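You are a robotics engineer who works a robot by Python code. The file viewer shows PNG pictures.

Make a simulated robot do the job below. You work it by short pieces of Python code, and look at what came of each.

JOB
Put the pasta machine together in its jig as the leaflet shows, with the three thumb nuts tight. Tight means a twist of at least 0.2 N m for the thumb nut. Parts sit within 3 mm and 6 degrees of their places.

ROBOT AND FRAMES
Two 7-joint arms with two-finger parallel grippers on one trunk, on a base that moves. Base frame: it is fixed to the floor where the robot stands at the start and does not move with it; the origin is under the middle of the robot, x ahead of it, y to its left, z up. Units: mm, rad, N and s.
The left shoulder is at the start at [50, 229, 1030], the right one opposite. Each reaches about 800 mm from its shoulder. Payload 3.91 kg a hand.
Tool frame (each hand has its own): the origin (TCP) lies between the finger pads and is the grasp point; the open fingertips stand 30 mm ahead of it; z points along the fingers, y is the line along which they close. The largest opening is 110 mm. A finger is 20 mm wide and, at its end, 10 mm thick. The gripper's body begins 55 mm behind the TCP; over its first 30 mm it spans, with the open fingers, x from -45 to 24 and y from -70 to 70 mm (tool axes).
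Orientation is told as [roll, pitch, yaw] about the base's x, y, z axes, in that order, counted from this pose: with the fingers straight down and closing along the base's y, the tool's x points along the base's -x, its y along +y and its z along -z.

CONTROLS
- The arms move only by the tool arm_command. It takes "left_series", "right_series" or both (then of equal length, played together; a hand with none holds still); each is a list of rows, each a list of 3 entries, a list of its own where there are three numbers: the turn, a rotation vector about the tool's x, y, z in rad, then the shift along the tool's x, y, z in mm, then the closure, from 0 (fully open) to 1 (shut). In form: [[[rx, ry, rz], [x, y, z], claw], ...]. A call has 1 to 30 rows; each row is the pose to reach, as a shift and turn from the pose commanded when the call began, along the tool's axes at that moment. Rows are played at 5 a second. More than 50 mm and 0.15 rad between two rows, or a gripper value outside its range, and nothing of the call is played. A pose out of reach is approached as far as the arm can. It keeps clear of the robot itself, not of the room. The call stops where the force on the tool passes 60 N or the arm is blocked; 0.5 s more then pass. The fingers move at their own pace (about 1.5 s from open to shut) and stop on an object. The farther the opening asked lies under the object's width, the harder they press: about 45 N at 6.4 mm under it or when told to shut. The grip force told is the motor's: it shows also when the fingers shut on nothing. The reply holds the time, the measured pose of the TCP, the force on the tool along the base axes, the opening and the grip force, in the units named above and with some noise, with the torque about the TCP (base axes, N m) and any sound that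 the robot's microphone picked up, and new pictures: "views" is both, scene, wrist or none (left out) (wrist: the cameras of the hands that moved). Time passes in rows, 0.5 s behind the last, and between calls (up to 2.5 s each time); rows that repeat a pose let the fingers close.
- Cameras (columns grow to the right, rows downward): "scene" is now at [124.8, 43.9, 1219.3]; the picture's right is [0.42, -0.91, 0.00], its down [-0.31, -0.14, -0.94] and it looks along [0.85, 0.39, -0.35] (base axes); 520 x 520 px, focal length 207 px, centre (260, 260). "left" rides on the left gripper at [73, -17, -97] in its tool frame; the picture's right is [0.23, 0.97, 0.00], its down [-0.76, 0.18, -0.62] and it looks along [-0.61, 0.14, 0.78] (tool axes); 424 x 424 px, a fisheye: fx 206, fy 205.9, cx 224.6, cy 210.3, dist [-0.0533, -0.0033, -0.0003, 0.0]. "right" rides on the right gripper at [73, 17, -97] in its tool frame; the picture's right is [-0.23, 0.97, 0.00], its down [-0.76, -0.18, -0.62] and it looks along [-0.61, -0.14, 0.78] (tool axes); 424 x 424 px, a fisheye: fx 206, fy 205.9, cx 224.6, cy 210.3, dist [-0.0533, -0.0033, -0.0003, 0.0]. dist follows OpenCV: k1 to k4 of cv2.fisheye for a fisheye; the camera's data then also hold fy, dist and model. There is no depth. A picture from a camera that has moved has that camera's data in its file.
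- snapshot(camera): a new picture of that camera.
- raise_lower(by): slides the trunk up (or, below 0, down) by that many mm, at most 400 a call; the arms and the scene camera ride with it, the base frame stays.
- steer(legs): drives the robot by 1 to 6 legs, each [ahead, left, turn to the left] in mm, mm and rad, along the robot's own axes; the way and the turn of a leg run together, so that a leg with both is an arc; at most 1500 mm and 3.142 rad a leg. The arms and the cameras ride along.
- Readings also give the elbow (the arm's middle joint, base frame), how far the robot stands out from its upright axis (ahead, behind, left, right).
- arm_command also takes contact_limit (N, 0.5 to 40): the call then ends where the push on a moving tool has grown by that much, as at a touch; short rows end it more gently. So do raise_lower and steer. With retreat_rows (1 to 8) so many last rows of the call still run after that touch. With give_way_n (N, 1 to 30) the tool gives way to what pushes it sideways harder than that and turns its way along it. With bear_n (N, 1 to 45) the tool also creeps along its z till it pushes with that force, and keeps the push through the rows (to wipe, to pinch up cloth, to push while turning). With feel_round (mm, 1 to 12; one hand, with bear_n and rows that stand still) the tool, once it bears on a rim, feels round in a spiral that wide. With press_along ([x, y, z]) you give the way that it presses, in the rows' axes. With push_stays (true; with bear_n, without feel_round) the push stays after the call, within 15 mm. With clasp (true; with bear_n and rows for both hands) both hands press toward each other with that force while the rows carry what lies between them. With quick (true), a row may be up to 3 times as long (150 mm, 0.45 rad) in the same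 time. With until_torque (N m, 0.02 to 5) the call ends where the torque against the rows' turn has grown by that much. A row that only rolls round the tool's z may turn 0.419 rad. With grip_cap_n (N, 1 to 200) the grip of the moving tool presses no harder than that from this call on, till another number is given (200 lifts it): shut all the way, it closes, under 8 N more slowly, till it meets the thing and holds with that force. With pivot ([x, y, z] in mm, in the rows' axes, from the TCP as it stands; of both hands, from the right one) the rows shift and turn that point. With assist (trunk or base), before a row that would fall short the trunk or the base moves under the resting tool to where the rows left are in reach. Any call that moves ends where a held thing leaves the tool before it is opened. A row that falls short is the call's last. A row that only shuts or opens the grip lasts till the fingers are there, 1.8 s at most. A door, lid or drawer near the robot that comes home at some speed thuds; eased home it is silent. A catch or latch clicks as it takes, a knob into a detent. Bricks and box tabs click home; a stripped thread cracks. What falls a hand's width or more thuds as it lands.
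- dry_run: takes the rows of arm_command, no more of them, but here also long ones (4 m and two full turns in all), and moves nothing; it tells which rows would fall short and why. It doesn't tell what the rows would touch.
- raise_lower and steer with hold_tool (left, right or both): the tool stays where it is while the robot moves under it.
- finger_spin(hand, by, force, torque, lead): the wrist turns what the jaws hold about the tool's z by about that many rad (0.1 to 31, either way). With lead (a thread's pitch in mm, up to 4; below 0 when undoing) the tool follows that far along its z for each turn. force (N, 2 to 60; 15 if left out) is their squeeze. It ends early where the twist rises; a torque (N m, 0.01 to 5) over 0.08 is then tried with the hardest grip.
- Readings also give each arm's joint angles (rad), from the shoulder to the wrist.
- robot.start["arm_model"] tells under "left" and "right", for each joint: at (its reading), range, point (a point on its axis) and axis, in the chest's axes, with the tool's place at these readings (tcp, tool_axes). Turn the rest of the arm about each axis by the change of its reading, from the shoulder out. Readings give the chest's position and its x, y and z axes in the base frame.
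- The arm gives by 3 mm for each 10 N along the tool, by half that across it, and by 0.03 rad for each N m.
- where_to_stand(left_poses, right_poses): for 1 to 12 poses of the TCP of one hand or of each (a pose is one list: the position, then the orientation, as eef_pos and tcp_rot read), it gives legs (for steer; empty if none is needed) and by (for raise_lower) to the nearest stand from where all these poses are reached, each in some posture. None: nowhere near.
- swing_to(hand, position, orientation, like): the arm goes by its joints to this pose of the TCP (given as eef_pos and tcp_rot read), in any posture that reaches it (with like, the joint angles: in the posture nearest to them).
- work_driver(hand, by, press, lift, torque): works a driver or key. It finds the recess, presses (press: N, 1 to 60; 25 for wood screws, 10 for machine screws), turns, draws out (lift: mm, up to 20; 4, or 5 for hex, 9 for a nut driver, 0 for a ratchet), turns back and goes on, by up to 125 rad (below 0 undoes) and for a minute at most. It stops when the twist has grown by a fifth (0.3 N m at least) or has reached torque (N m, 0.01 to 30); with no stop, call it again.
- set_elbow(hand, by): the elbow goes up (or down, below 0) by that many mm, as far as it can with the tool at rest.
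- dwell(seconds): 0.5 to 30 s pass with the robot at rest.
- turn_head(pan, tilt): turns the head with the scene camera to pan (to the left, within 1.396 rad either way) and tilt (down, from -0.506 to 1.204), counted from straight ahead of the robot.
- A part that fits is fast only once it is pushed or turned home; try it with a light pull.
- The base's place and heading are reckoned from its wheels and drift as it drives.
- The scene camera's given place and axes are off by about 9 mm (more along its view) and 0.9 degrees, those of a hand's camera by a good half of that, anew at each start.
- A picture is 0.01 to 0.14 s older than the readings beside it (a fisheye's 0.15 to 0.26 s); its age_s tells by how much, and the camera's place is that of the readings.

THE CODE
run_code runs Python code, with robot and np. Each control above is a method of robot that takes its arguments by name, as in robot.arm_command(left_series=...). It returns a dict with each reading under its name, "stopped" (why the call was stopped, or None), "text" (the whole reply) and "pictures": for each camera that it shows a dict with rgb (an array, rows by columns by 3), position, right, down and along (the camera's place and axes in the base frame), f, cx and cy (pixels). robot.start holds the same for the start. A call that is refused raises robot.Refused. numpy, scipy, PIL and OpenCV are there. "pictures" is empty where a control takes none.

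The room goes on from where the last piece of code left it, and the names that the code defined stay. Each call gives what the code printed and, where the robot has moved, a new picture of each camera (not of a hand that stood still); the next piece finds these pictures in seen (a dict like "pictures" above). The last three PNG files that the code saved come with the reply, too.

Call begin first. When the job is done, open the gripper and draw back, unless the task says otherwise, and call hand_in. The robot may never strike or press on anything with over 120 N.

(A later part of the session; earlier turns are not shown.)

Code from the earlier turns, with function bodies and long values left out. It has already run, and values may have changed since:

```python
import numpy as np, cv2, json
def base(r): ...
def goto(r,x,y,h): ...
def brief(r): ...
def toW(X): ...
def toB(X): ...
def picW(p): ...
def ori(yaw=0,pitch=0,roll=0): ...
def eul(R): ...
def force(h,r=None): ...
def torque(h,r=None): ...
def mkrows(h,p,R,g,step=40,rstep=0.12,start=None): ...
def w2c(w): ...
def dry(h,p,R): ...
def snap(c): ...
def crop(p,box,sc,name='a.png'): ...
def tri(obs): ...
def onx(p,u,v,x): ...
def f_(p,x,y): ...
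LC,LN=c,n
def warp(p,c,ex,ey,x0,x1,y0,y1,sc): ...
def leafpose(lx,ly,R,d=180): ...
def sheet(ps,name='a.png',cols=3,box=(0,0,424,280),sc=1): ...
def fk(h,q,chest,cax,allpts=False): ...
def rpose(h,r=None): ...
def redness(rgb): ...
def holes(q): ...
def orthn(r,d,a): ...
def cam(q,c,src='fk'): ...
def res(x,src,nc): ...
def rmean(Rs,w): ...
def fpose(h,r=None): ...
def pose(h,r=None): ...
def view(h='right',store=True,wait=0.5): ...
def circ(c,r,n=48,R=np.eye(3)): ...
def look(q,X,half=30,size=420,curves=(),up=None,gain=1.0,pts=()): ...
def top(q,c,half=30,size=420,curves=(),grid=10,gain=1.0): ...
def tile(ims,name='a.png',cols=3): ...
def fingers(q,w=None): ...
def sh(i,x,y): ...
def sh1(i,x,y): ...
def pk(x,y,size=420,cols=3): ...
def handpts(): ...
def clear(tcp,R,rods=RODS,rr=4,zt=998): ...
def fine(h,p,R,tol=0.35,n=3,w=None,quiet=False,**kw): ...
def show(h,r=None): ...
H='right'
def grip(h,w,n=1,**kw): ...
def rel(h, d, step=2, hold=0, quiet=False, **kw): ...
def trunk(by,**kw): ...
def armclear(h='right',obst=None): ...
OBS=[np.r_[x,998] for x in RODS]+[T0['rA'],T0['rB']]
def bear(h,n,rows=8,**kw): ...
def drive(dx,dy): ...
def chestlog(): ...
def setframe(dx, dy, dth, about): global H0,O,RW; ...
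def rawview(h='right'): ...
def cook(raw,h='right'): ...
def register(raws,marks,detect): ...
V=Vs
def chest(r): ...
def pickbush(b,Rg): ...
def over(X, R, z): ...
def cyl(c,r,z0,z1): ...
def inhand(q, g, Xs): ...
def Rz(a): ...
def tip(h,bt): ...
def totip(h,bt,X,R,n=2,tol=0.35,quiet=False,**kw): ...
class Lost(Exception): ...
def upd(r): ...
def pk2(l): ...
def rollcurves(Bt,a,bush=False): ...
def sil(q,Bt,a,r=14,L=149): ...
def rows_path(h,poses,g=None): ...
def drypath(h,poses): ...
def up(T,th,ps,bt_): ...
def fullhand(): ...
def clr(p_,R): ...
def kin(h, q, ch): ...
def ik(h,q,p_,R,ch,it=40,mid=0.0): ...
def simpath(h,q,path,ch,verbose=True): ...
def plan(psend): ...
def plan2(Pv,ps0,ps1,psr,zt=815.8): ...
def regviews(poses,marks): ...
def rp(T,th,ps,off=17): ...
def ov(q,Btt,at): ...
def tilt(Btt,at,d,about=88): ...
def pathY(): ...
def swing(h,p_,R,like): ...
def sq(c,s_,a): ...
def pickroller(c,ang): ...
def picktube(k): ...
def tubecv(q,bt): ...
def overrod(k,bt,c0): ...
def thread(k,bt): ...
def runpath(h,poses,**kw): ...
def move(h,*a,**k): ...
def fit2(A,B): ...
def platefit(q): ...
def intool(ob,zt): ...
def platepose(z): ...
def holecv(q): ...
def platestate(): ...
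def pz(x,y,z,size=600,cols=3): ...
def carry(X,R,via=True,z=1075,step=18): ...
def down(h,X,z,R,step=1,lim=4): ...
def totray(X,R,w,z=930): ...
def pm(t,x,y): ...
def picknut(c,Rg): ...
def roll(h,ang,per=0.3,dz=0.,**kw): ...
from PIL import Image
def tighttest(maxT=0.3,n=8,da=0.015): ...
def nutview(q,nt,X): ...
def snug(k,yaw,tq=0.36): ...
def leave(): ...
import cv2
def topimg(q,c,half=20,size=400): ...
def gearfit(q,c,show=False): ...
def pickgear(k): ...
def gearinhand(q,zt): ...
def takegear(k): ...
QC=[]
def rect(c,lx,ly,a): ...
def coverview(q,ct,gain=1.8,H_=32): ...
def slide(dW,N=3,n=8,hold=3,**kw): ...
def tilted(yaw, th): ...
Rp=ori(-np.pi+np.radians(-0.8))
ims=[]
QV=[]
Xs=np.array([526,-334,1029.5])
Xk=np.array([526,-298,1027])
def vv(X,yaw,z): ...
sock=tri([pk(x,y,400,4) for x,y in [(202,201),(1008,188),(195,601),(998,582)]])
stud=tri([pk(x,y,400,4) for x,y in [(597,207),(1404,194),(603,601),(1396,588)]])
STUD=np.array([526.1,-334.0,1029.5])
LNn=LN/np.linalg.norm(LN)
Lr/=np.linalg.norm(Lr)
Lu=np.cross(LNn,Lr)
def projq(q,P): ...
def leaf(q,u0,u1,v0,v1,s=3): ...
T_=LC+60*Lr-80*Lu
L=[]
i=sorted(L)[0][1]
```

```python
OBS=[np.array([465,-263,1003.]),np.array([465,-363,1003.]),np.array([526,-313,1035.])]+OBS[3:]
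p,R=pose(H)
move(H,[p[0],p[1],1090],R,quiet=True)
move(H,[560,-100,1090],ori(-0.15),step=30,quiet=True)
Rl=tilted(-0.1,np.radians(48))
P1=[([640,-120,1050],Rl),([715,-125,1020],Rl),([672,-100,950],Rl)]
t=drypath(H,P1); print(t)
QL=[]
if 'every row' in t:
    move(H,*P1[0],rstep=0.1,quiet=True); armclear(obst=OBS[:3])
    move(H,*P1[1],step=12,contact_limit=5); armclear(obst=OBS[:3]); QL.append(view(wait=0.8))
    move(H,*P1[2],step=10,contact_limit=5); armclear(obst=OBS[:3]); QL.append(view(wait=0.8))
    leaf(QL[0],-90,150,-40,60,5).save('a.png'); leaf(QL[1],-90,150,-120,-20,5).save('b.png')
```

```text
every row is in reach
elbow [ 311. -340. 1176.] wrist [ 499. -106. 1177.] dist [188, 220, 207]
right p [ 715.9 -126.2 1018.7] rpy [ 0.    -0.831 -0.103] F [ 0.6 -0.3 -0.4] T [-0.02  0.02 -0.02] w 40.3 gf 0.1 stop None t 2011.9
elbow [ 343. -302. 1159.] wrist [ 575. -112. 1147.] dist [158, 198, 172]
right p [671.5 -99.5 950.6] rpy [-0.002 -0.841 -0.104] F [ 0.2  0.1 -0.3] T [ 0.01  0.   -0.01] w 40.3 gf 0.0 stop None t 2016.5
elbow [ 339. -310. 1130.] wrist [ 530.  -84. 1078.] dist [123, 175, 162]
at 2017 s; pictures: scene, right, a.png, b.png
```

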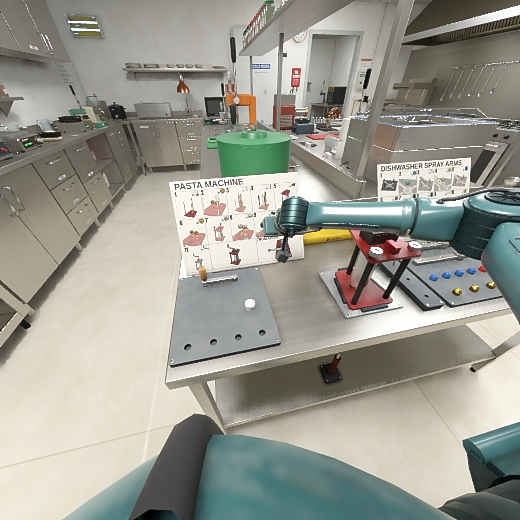

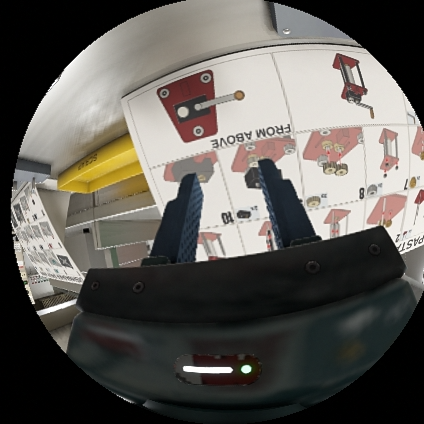

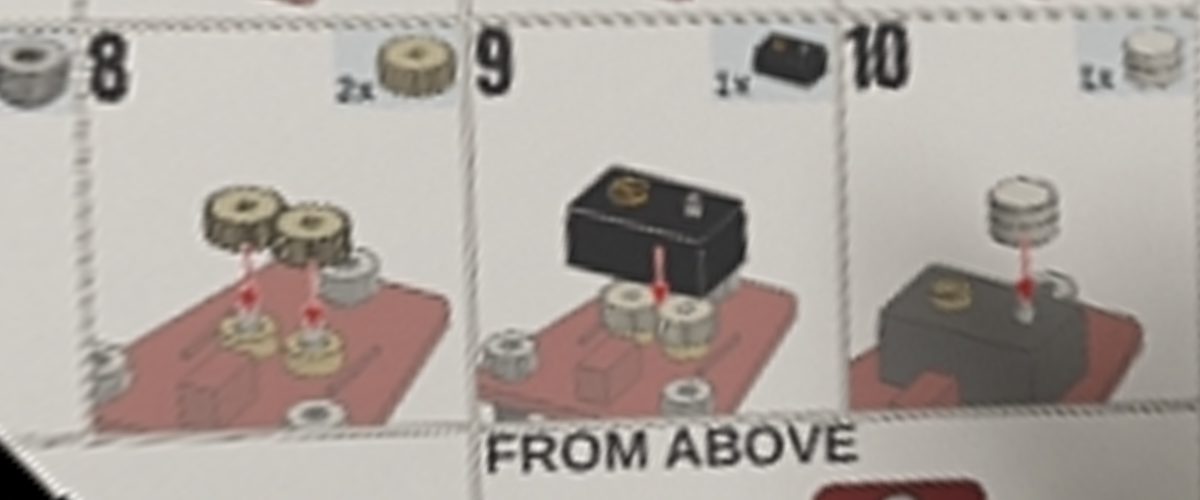

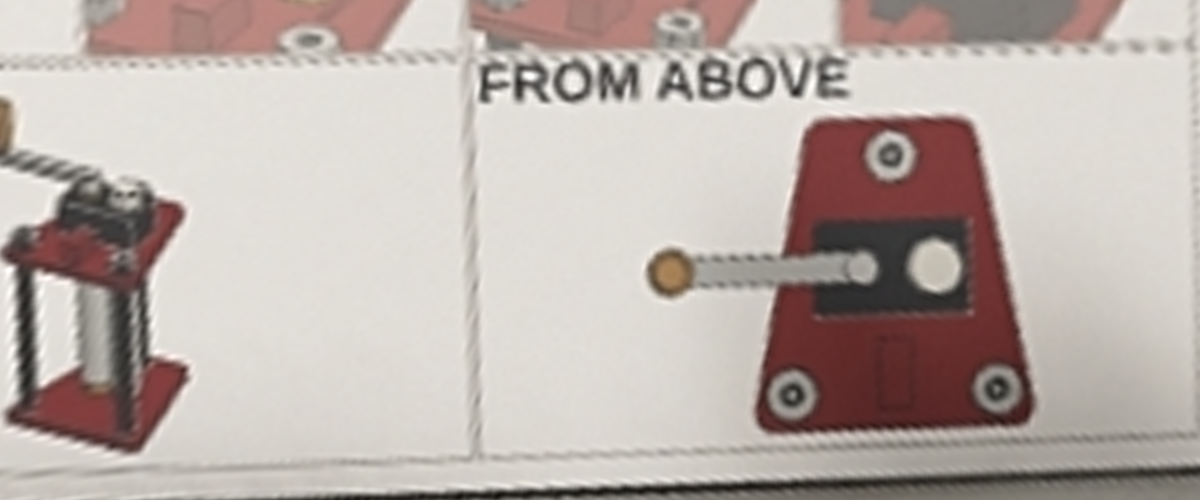

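```python
move(H,[640,-110,1030],Rl,step=15,quiet=True)
move(H,[560,-40,1030],ori(-0.4),rstep=0.1,quiet=True)
KN=np.array([517.7,23.4,833.6]); ak=np.radians(17)
Rg=ori(-np.pi/2+ak)
move(H,[KN[0],KN[1],960],Rg,rstep=0.14,w=44,quiet=True); armclear(obst=OBS[:3])
fine(H,[KN[0],KN[1],880],Rg,step=12); armclear(obst=OBS[:3])
q=view(wait=0.8)
LK=[]
tile([top(q,KN,22,600,curves=[circ(KN,13.9)],grid=0,gain=0.7),look(q,KN-[0,0,8],25,600,curves=[circ(KN,13.9),circ(KN-[0,0,17.8],13.9)],gain=0.8)],'a.png',2)
```

```text
elbow [ 374. -241. 1157.] wrist [ 517.   23. 1151.] dist [178, 217, 208]
right p [517.5  23.2 880.6] rpy [-0.001  0.004 -1.266] F [ 0.2 -0.8 -0.3] T [-0.01 -0.04 -0.03] w 44.0 gf 0.0 stop None t 2026.6
elbow [ 375. -239. 1117.] wrist [ 517.   23. 1071.] dist [142, 191, 186]
at 2027 s; pictures: scene, right, a.png
```

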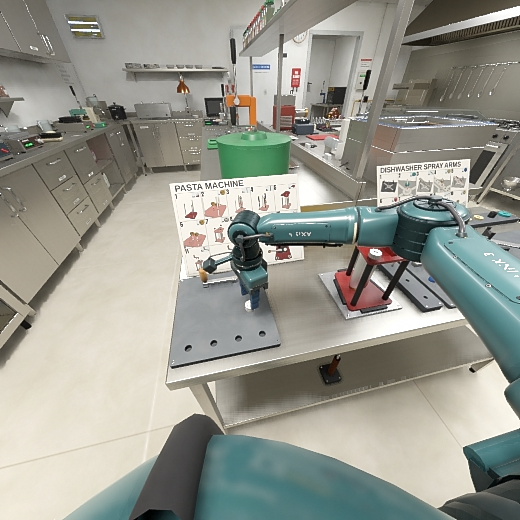

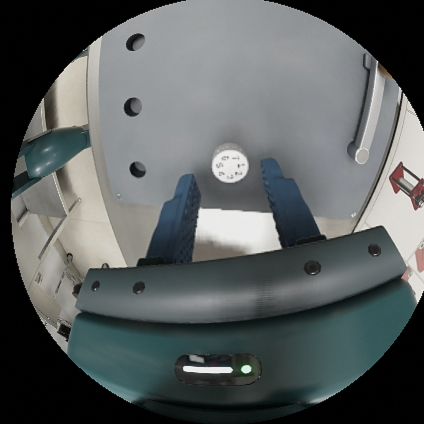

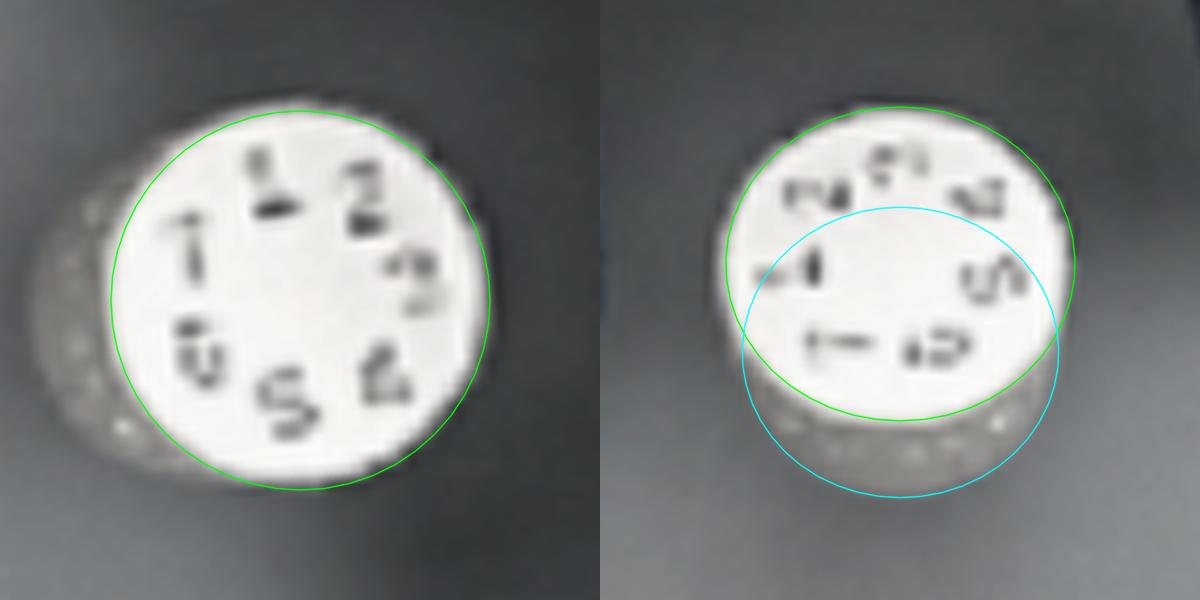

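```python
KN=np.array([518.0,23.7,833.6]); Rg=ori(-np.pi/2+np.radians(15.5))
r=fine(H,[KN[0],KN[1],849.0],Rg,step=4,contact_limit=4,tol=0.3)
grip(H,0,3,grip_cap_n=32)
q1=view(wait=0.6)
kt=q1['R'].T@(KN-q1['tcp']); print(kt); kt[1]=0
rel(H,[0,0,40],step=5)
def knobview(q,kt):
    c=q['tcp']+q['R']@kt
    return look(q,c-[0,0,6],22,500,curves=[circ(c,13.9),circ(c-[0,0,17.8],13.9)],gain=0.8)
Rp=ori(-np.pi/2+np.radians(-0.7))
carry(STUD,Rp,z=1090)
move(H,[STUD[0],STUD[1]-22,1076],Rp,step=8)
q=view(wait=0.8)
LK=[]
tile([knobview(q1,kt),knobview(q,kt),look(q,STUD,22,500,curves=[circ(STUD,3.8)])],'a.png',3)
```

```text
right p [518.4  23.2 849.3] rpy [ 0.001  0.002 -1.306] F [0.2 0.2 0.8] T [ 0.03  0.   -0.01] w 44.0 gf 0.0 stop None t 2031.3
right p [518.3  22.7 849.3] rpy [ 0.002  0.003 -1.306] F [ 0.5 -0.8  0. ] T [-0.04  0.    0.  ] w 27.2 gf 28.8 stop None t 2032.7
[ 0.80517652  0.20977031 16.01185316]
right p [519.1  23.3 890.9] rpy [ 0.003  0.003 -1.307] F [ 0.1  0.6 -0.6] T [-0.01  0.03 -0.02] w 27.2 gf 29.6 stop None t 2035.3
right p [ 525.2 -334.9 1088.7] rpy [-0.002 -0.003 -1.582] F [1.  0.3 0.1] T [0.   0.04 0.01] w 27.2 gf 29.3 stop None t 2041.5
right p [ 526.5 -354.5 1076.3] rpy [-0.002 -0.003 -1.583] F [-0.8  0.2 -0.1] T [-0.01  0.02  0.  ] w 27.2 gf 28.6 stop None t 2042.7
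at 2044 s; pictures: scene, right, a.png
```

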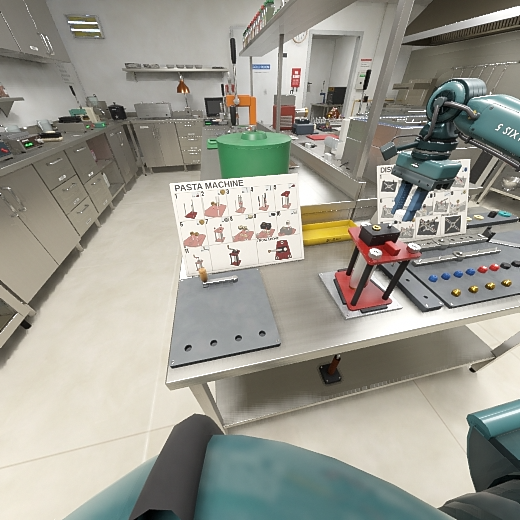

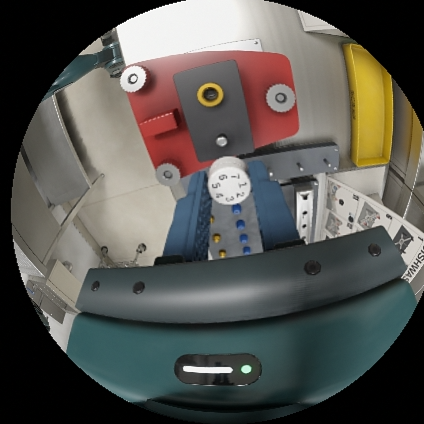

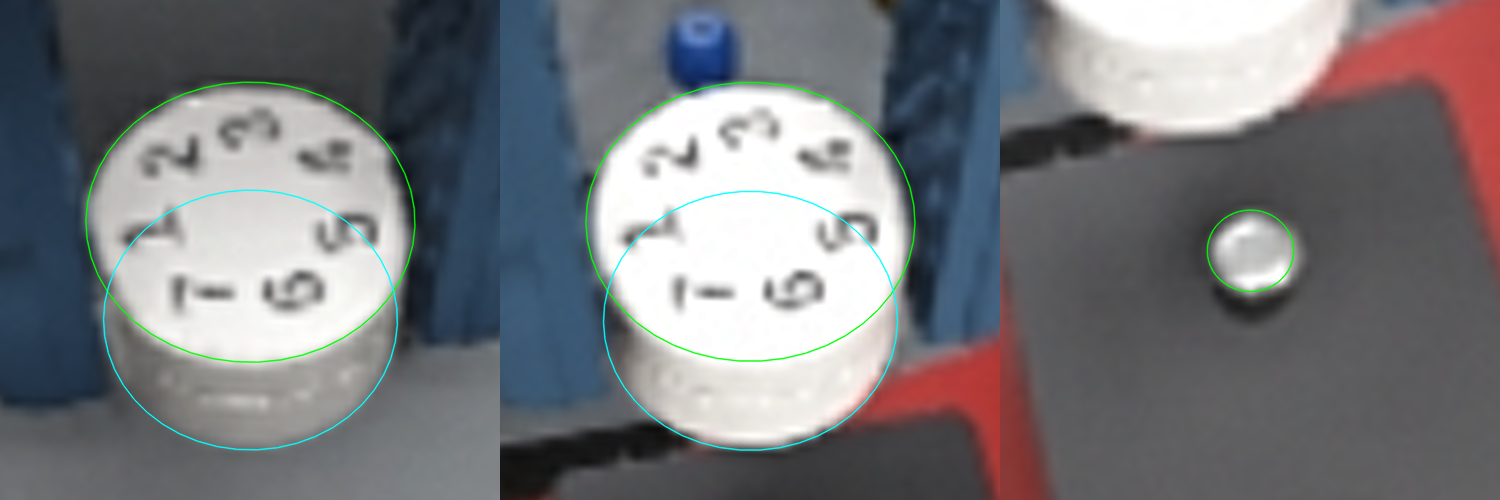

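```python
STUD=np.array([525.9,-333.9,1029.5]); bt=kt+[0,0,17.8]
move(H,[STUD[0],STUD[1],1076],Rp,step=8,quiet=True)
totip(H,bt,STUD+[0,0,3],Rp,n=4,tol=0.25,step=3)
r=rel(H,[0,0,-15],step=1,contact_limit=3)
print(tip(H,bt))
r=bear(H,4,6); print(tip(H,bt))
```

```text
right p [ 524.8 -333.5 1066.8] rpy [-0.    -0.003 -1.582] F [ 0.2 -0.7  0. ] T [0.02 0.01 0.01] w 27.2 gf 29.1 stop None t 2048.2
   tip [ 524.8  -332.78 1032.98]
['heard: snap']
right p [ 525.7 -334.9 1054.5] rpy [ 0.002 -0.002 -1.584] F [ 0.2 -0.4  0.3] T [ 0.01 -0.05  0.  ] w 27.2 gf 28.8 stop stopped in row 15 (right hand): the force on the tool changed by as much as was asked; the commanded pose now lies on the row's line, as far along as the tool got t 2051.7
    ['heard: snap', "stopped in row 15 (right hand): the force on the tool changed by as much as was asked; the commanded pose now lies on the row's line, as far along as the tool got"]
[ 525.80405861 -334.16597432 1020.64156285]
right p [ 525.6 -334.5 1054.4] rpy [ 0.003 -0.003 -1.584] F [ 3.  -1.2  3.8] T [-0.01  0.09 -0.04] w 27.2 gf 28.8 stop None t 2053.0
[ 525.695398   -333.77317367 1020.60994616]
at 2053 s; pictures: scene, right
```

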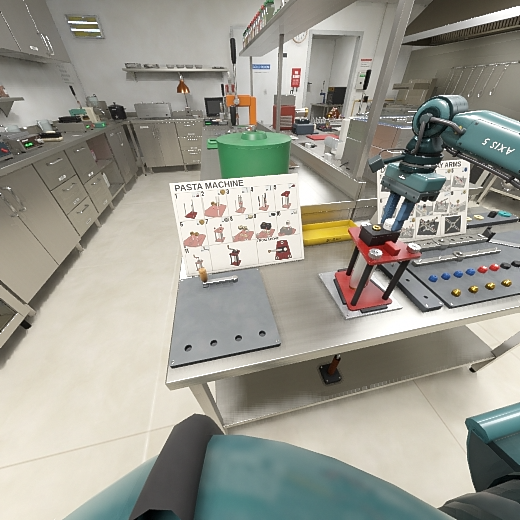

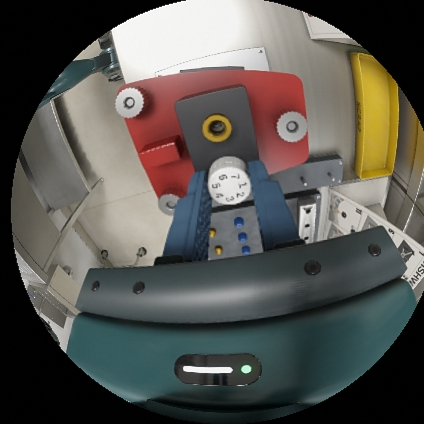

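```python
r=rel(H,[0,0,3.0],step=0.4,hold=2,contact_limit=6.5); print(tip(H,bt))
if force(H)[2]<-1.5: rel(H,[0,0,-0.7],step=0.4)
grip(H,42,3)
rel(H,[0,0,35],step=6)
p,R=pose(H)
move(H,[p[0],p[1],1095],R,quiet=True)
q=view(wait=0.6)
LK=[]
ims=[look(q,STUD+[0,10,0],40,500,curves=[circ([STUD[0],STUD[1],1038],13.6)],gain=0.9)]
move(H,[500,-90,1095],ori(-1.571),step=30,quiet=True)
move(H,[560,60,960],ori(-1.571),step=30,quiet=True); armclear(obst=OBS[:3])
QK=[]
move(H,[600,75,905],ori(-0.1),rstep=0.14,w=100); armclear(obst=OBS[:3])
q=view(wait=0.8); QK.append(q)
ims.append(look(q,[635,100,840],75,1000))
tile(ims[:1],'a.png',1); ims[1].save('b.png')
```

```text
right p [ 525.3 -334.6 1054.2] rpy [ 0.    -0.003 -1.584] F [ 3.6 -0.4  0.6] T [-0.03  0.09 -0.03] w 27.2 gf 28.8 stop None t 2055.2
[ 525.31244699 -333.87980542 1020.42288732]
right p [ 525.7 -334.3 1054.5] rpy [ 0.001 -0.003 -1.584] F [0.1 0.1 0.3] T [ 0.02 -0.03  0.01] w 42.0 gf 0.2 stop None t 2056.2
right p [ 524.7 -333.5 1091.4] rpy [ 0.001 -0.003 -1.583] F [-0.  -0.2 -0.5] T [ 0.04 -0.    0.02] w 42.0 gf 0.0 stop None t 2057.8
elbow [ 389. -185. 1151.] wrist [ 562.   61. 1150.] dist [184, 244, 220]
right p [600.   74.7 906.7] rpy [-0.001 -0.002 -0.092] F [-0.7  0.7  0. ] T [ 0.01  0.01 -0.04] w 99.8 gf 0.0 stop None t 2065.8
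elbow [ 394. -143. 1120.] wrist [ 599.   75. 1097.] dist [182, 259, 231]
Traceback (most recent call last):
  File "code190", line 17, in <module>
    tile(ims[:1],'a.png',1); ims[1].save('b.png')
                             ^^^^^^^^^^^
AttributeError: 'numpy.ndarray' object has no attribute 'save'. Did you mean: 'ravel'?
at 2067 s; pictures: scene, right, a.png
```

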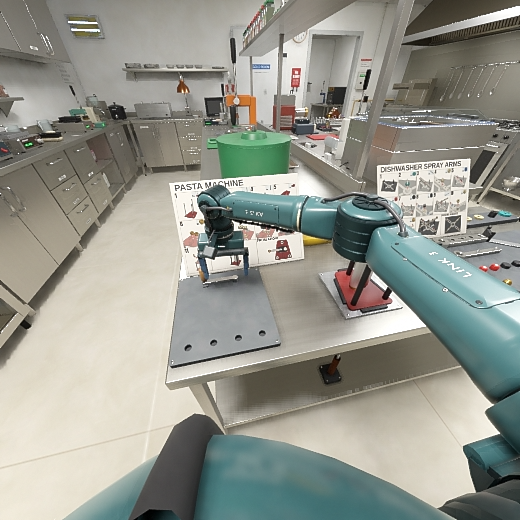

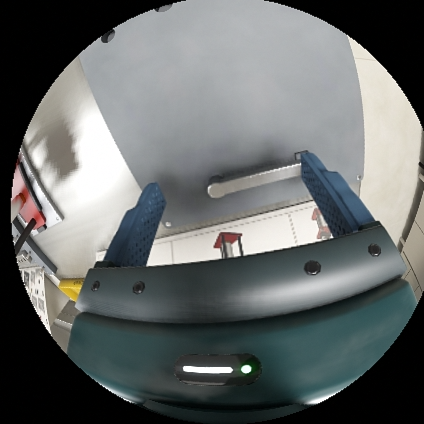

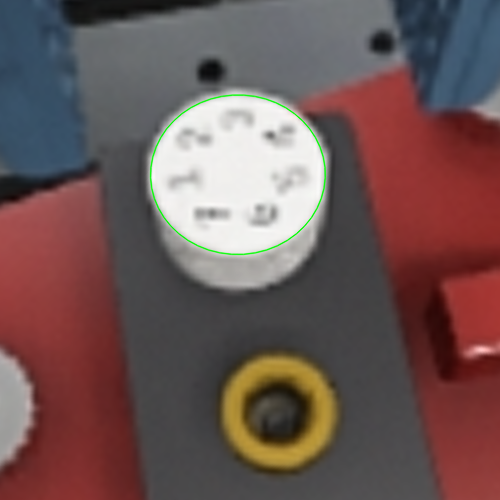

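```python
move(H,[570,75,905],ori(-0.1),quiet=True)
Rl=tilted(-0.1,np.radians(25))
print(drypath(H,[([590,75,870],Rl)]))
move(H,[575,75,895],Rl,rstep=0.1,quiet=True)
move(H,[585,75,868],Rl,step=8,contact_limit=4); armclear(obst=OBS[:3])
q=view(wait=0.8); QK.append(q)
LK=[]
ims=[look(QK[0],[635,90,830],60,700,gain=1.1),look(q,[635,90,830],60,700,gain=1.1)]
tile(ims,'a.png',2)
```

```text
every row is in reach
right p [585.8  74.7 868.1] rpy [-0.004 -0.439 -0.1  ] F [-0.1 -0.7 -0.3] T [ 0.02 -0.04  0.01] w 99.8 gf 0.0 stop None t 2071.5
elbow [ 390. -183. 1118.] wrist [ 505.   84. 1041.] dist [159, 227, 206]
at 2072 s; pictures: scene, right, a.png
```

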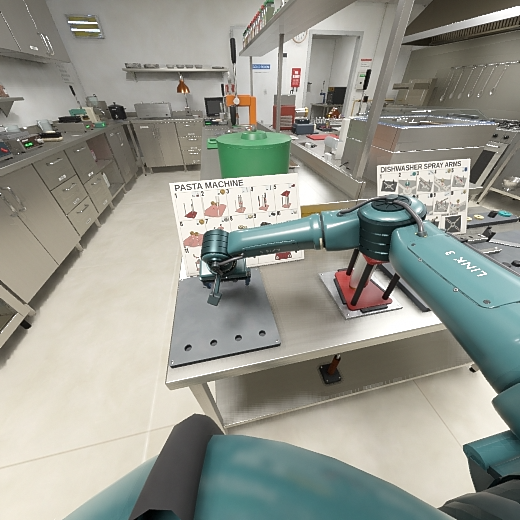

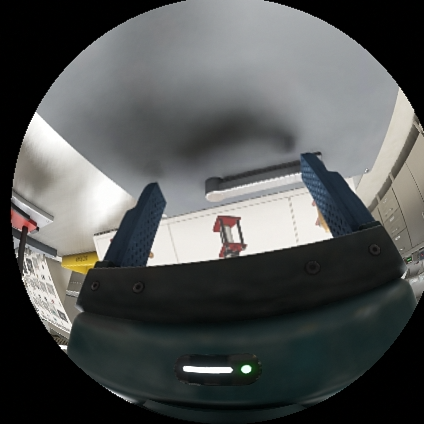

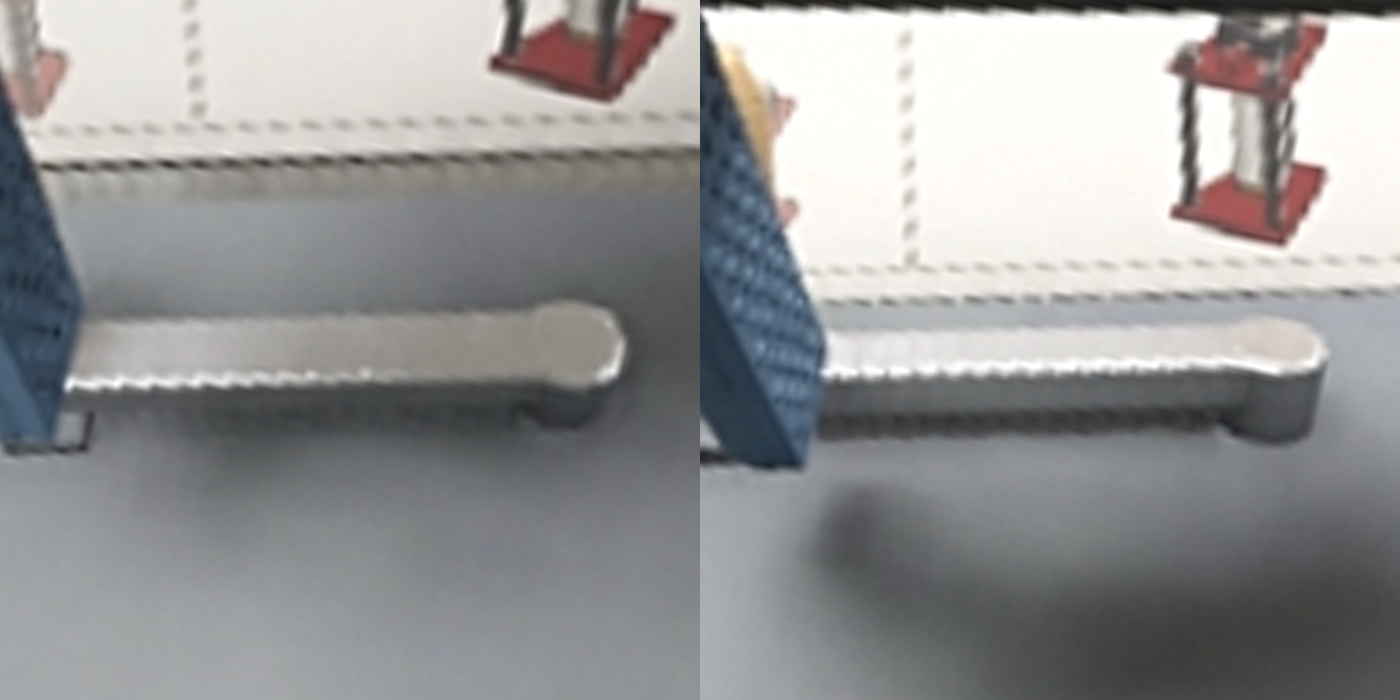

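```python
move(H,[565,70,910],Rl,step=10,quiet=True)
move(H,[550,60,950],ori(-0.1),rstep=0.1,w=32,quiet=True)
for yw in (-1.6,-3.1,-4.712):
    t=drypath(H,[([560,60,950],ori(yw))]); print(yw,t)
    move(H,[560,60,950],ori(yw),rstep=0.14,quiet=True)
HB=np.array([634.7,50.8,830.7]); ac=np.radians(-0.4)
Rg=ori(-4.712+ac)
G=np.array([HB[0]-20*np.sin(ac),HB[1]+20,848.5])
t=drypath(H,[([G[0],G[1],930],Rg),(G,Rg)]); print(t)
armclear(obst=OBS[:3])
if 'every row' in t:
    move(H,[G[0],G[1],930],Rg,step=15,quiet=True)
    fine(H,[G[0],G[1],875],Rg,step=8,contact_limit=5)
    armclear(obst=OBS[:3])
    q=view(wait=0.8); QK.append(q)
    LK=[]
    ims=[top(q,HB+[0,25,0],45,700,curves=[circ(HB,8),rect(HB+[0,46,0],12.8,92,ac)],grid=10),look(q,HB,25,700,curves=[circ(HB,8),circ(HB-[0,0,14.9],8)])]
    tile(ims,'a.png',2)
```

```text
-1.6 every row is in reach
-3.1 every row is in reach
-4.712 every row is in reach
every row is in reach
elbow [ 388. -186. 1166.] wrist [ 559.   60. 1141.] dist [196, 252, 228]
right p [635.   70.9 875.4] rpy [ 0.002 -0.002  1.565] F [ 0.9 -0.3 -0.4] T [0.02 0.03 0.01] w 31.5 gf 0.0 stop None t 2088.6
elbow [ 391.  -99. 1112.] wrist [ 635.   71. 1066.] dist [211, 295, 265]
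at 2089 s; pictures: scene, right, a.png
```

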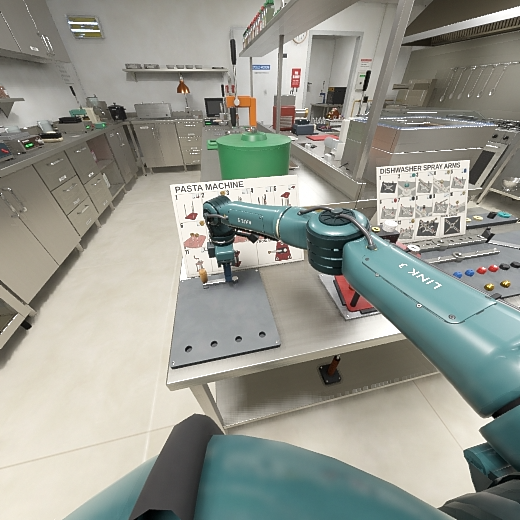

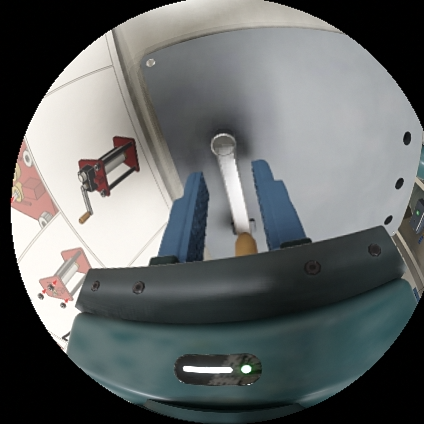

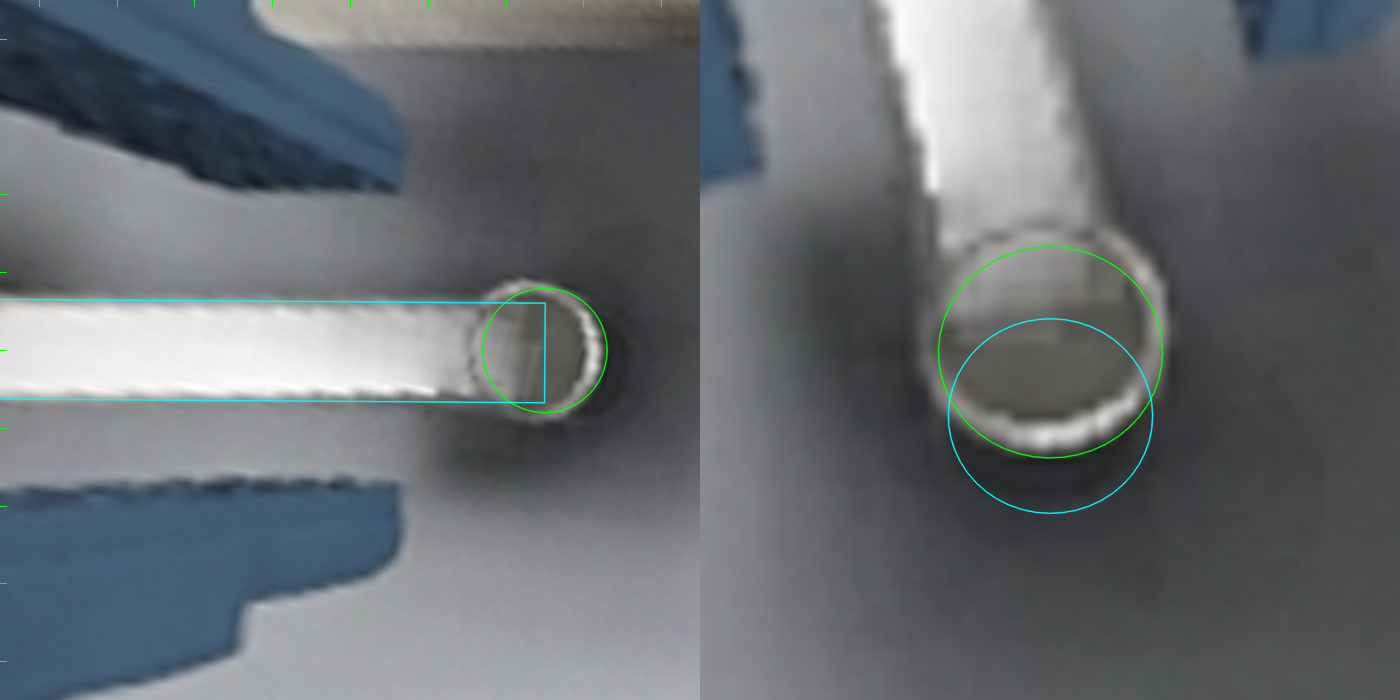

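```python
LK=[]
ims=[look(x,HB,18,400) for x in (QC[2],QC[0],QK[0],QK[1],QK[2])]
tile(ims,'a.png',3)
```

```text
at 2089 s; pictures: a.png
```

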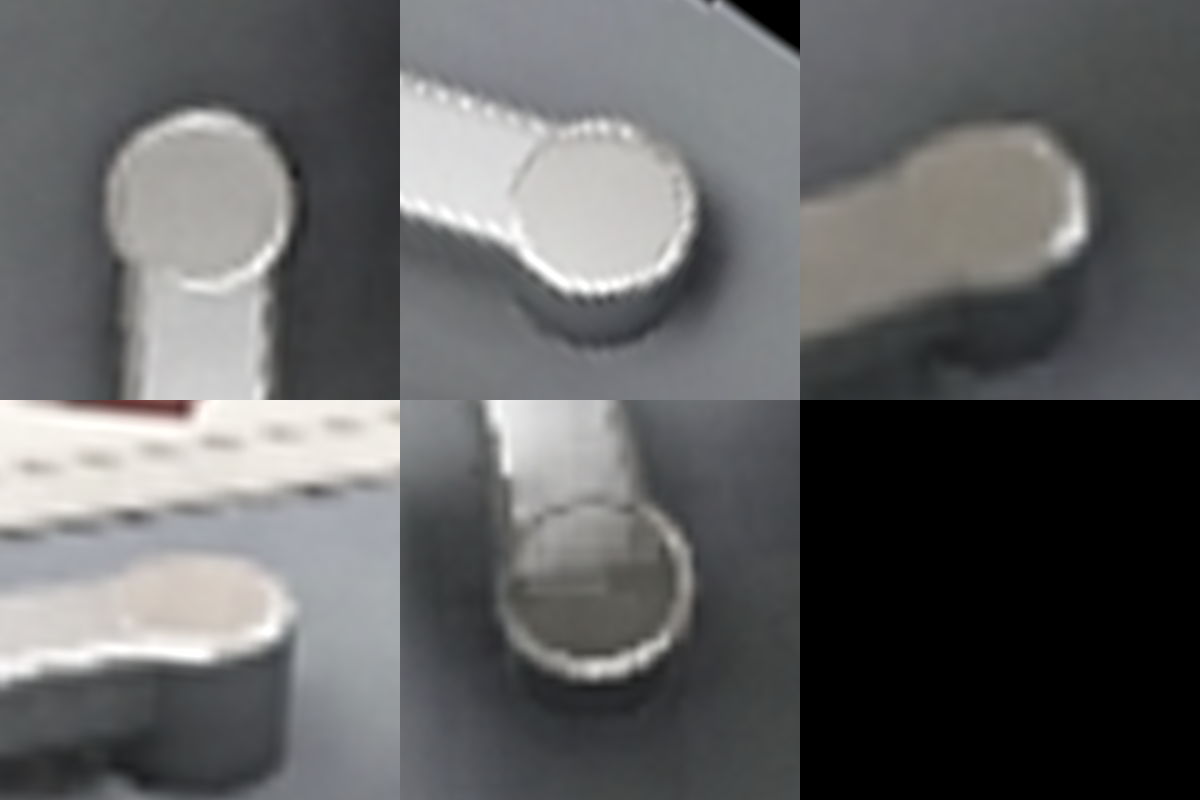

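```python
hb=tri([pk(x,y,400,3) for x,y in [(199,202),(601,209),(993,203),(202,605),(596,586)]]); print(hb)
HB=hb[0]
G=np.array([HB[0]-20.5*np.sin(ac),HB[1]+20.5,848.7])
r=fine(H,G,Rg,step=3,contact_limit=4,tol=0.3)
armclear(obst=OBS[:3])
q0=view(wait=0.6)
grip(H,0,3,grip_cap_n=200)
q1=view(wait=0.6)
ht=q1['R'].T@(HB-q1['tcp']); print(ht)
def crankview(q,ht,half=25,pin=13):
    def tw(P): return q['tcp']+np.asarray(P)@q['R'].T
    c=tw(ht)
    return look(q,c,half,500,curves=[tw(circ(ht,8.4)),tw(circ(ht+[0,0,14.7],8.4)),tw(circ(ht+[0,0,14.7+pin],5))],gain=1.1)
LK=[]
tile([crankview(q0,ht),crankview(q1,ht)],'a.png',2)
```

```text
(array([634.46952843,  51.15920444, 830.63315899]), [0.4, 1.2, 0.4, 0.6, 1.4])
right p [635.5  72.  849.1] rpy [ 0.001 -0.001  1.565] F [0.3 0.5 0.7] T [ 0.01 -0.01  0.03] w 31.5 gf 0.1 stop None t 2093.8
elbow [ 388.  -90. 1097.] wrist [ 635.   72. 1040.] dist [212, 299, 270]
right p [634.9  73.6 848.7] rpy [ 0.002 -0.     1.569] F [ 0.5 -1.1  0.5] T [ 0.01 -0.01 -0.02] w 12.9 gf 44.7 stop None t 2095.6
[22.20666274  0.49912193 17.85679059]
at 2096 s; pictures: scene, right, a.png
```

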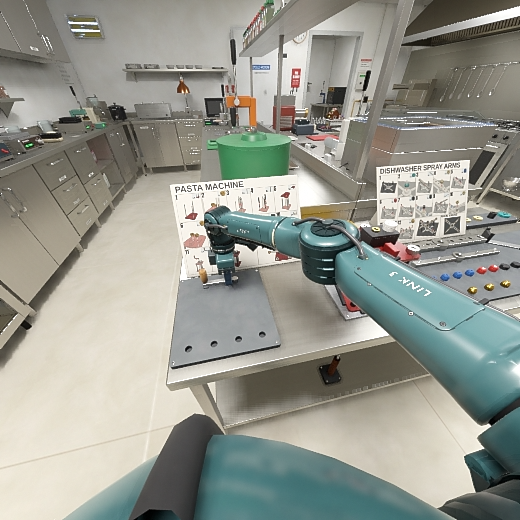

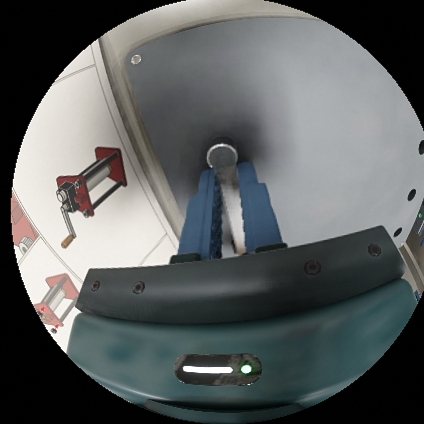

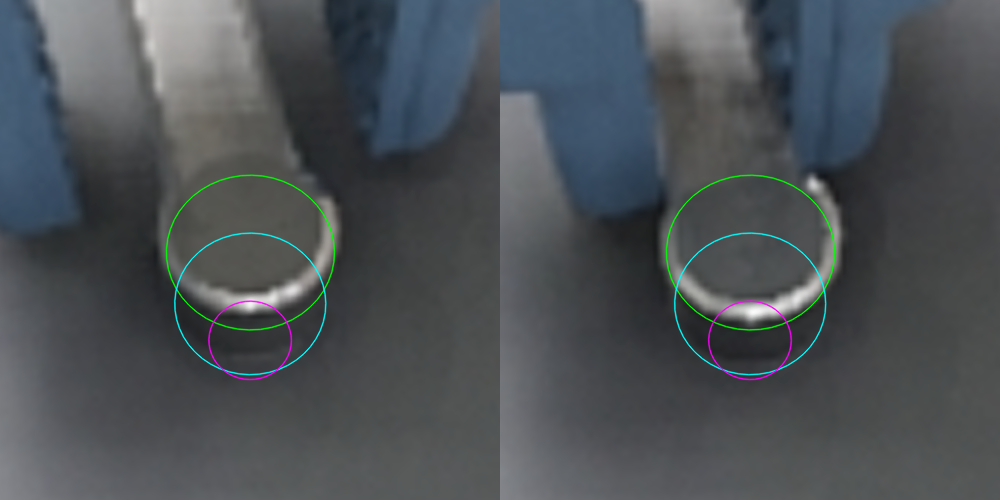

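```python
r=rel(H,[0,0,20],step=2,contact_limit=6)
if not r['stopped']:
    r=rel(H,[0,0,25],step=5)
    q2=view(wait=0.8)
    r=robot.dwell(seconds=1.5); upd(r); print(r['right_mean force'],r['right_torque'])
    ht=np.array([21.1,0.4,17.9])
    LK=[]
    s=snap('scene')
    tile([crankview(q1,ht),crankview(q2,ht)],'a.png',2)
```

```text
right p [635.   73.2 868.6] rpy [ 0.002 -0.001  1.567] F [-1.4  1.  -1.7] T [-0.02  0.01 -0.01] w 12.9 gf 45.2 stop None t 2098.8
right p [634.8  72.8 892.9] rpy [ 0.002 -0.     1.567] F [0.7 0.4 0.4] T [-0.04 -0.02  0.02] w 12.9 gf 45.2 stop None t 2100.1
[-0.05, 0.11, -0.62] [0.03, -0.04, 0.04]
at 2102 s; pictures: scene, right, a.png
```

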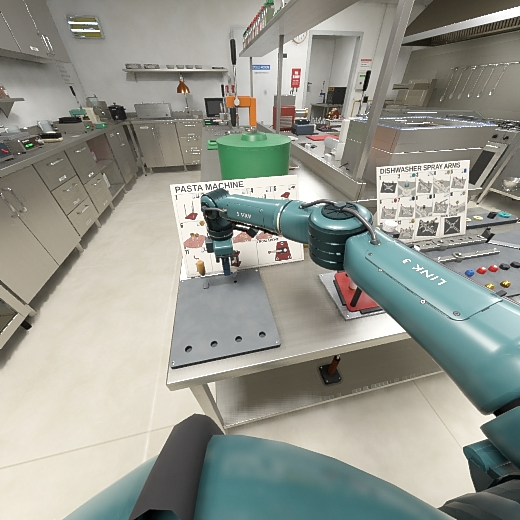

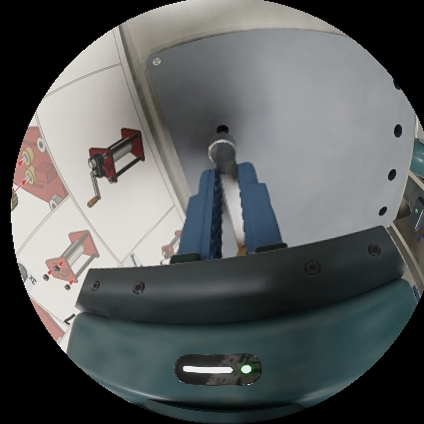

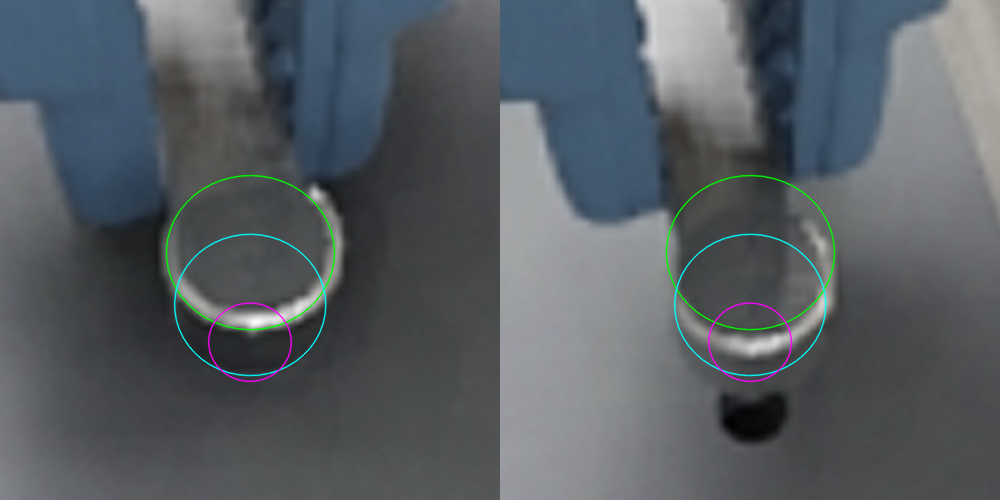

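```python
s=snap('scene')
Image.fromarray(s['rgb']).crop((180,225,260,305)).resize((800,800),Image.LANCZOS).save('a.png')
q3=view(wait=0.5)
W_=Image.new('RGB',(1500,800))
for i,x in enumerate((q1,q2,q3)):
    W_.paste(Image.fromarray(x['rgb']).crop((180,115,280,275)).resize((500,800),Image.LANCZOS),(500*i,0))
W_.save('b.png')
show(H)
```

```text
right p [634.8  73.3 892.9] rpy [0.002 0.    1.567] F [-0.9  0.  -1.3] T [-0.01 -0.   -0.02] w 12.9 gf 44.6 stop None t 2102.9
at 2103 s; pictures: scene, a.png, b.png
```

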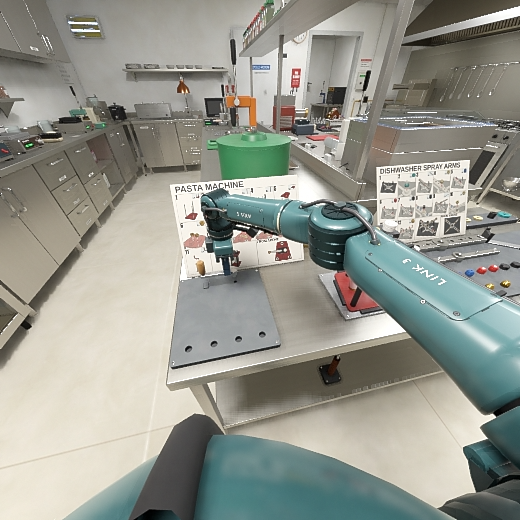

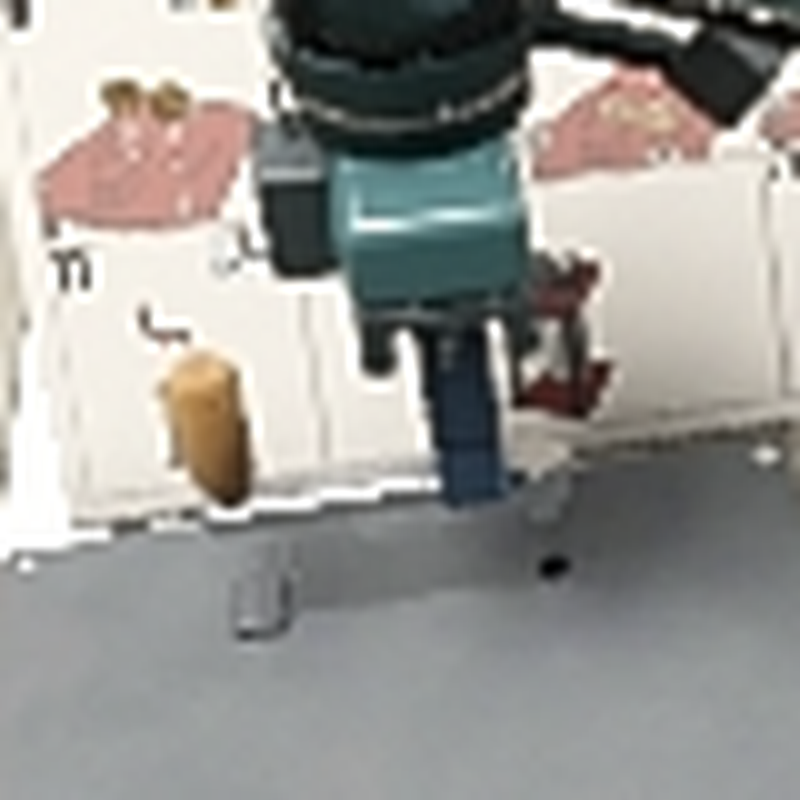

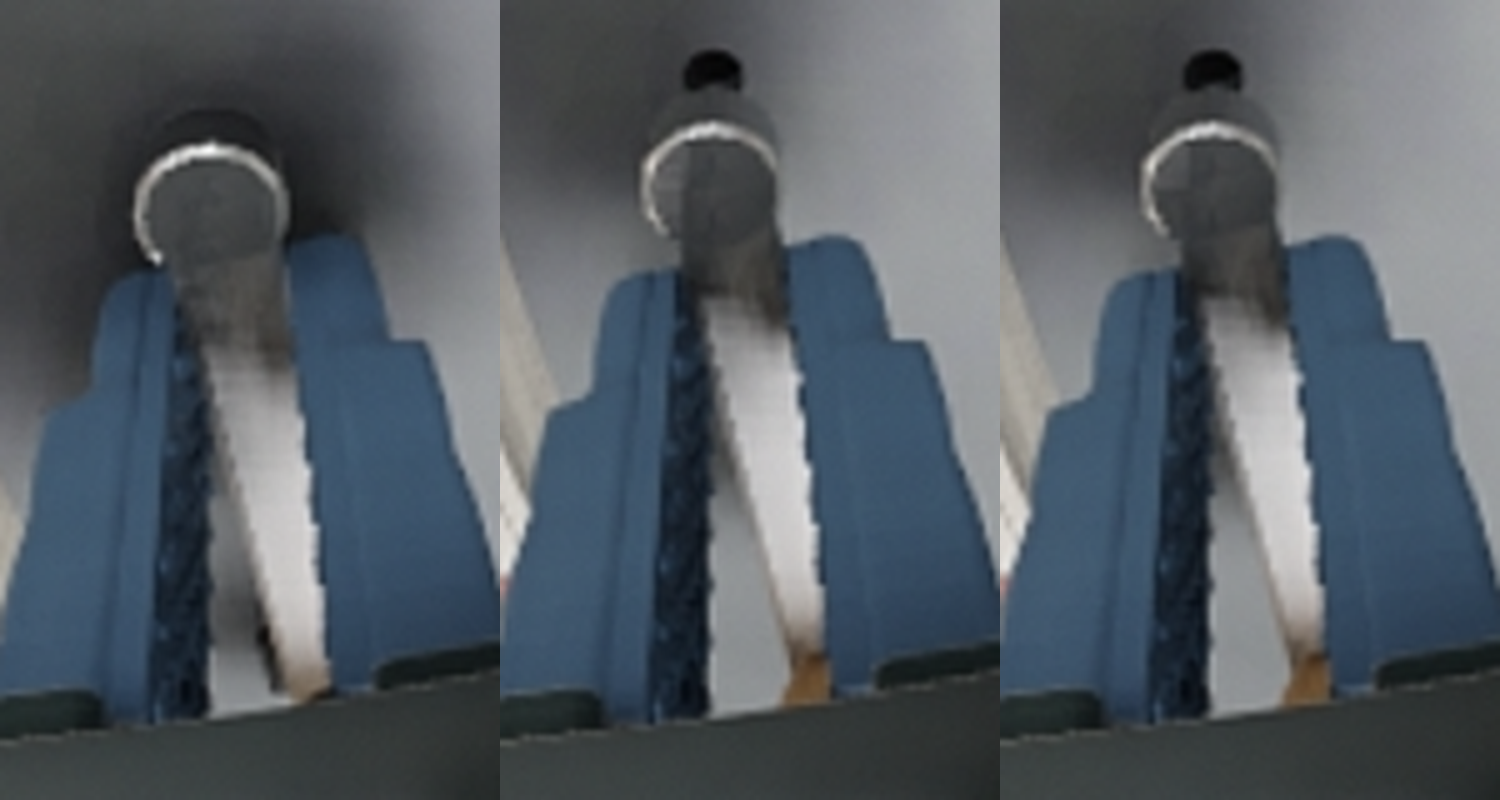

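```python
LK=[]
ims=[crankview(q1,ht),crankview(q3,ht)]
def rayTool(q,ob):
    o,d=ob[0],ob[1]
    return q['R'].T@(np.array(o)-q['tcp']), q['R'].T@np.array(d)
ob=pk(752,277,500,2); print(type(ob),[np.shape(x) for x in ob] if isinstance(ob,(tuple,list)) else '')
for zt_ in (22,24,25,26,28): print(zt_,np.round(intool(ob,zt_),2))
print('q1',np.round(intool(pk(252,250,500,2),17.9),2))
print('hole',np.round(pz(753,414,815.8,500,2),2))
tile(ims,'a.png',2)
```

```text
<class 'tuple'> [(), (), ()]
22 [22.36  0.49 22.  ]
24 [21.56  0.29 24.  ]
25 [21.17  0.19 25.  ]
26 [20.77  0.09 26.  ]
28 [19.98 -0.12 28.  ]
q1 [21.15  0.21 17.9 ]
hole [635.02  51.58 815.8 ]
at 2103 s; pictures: a.png
```

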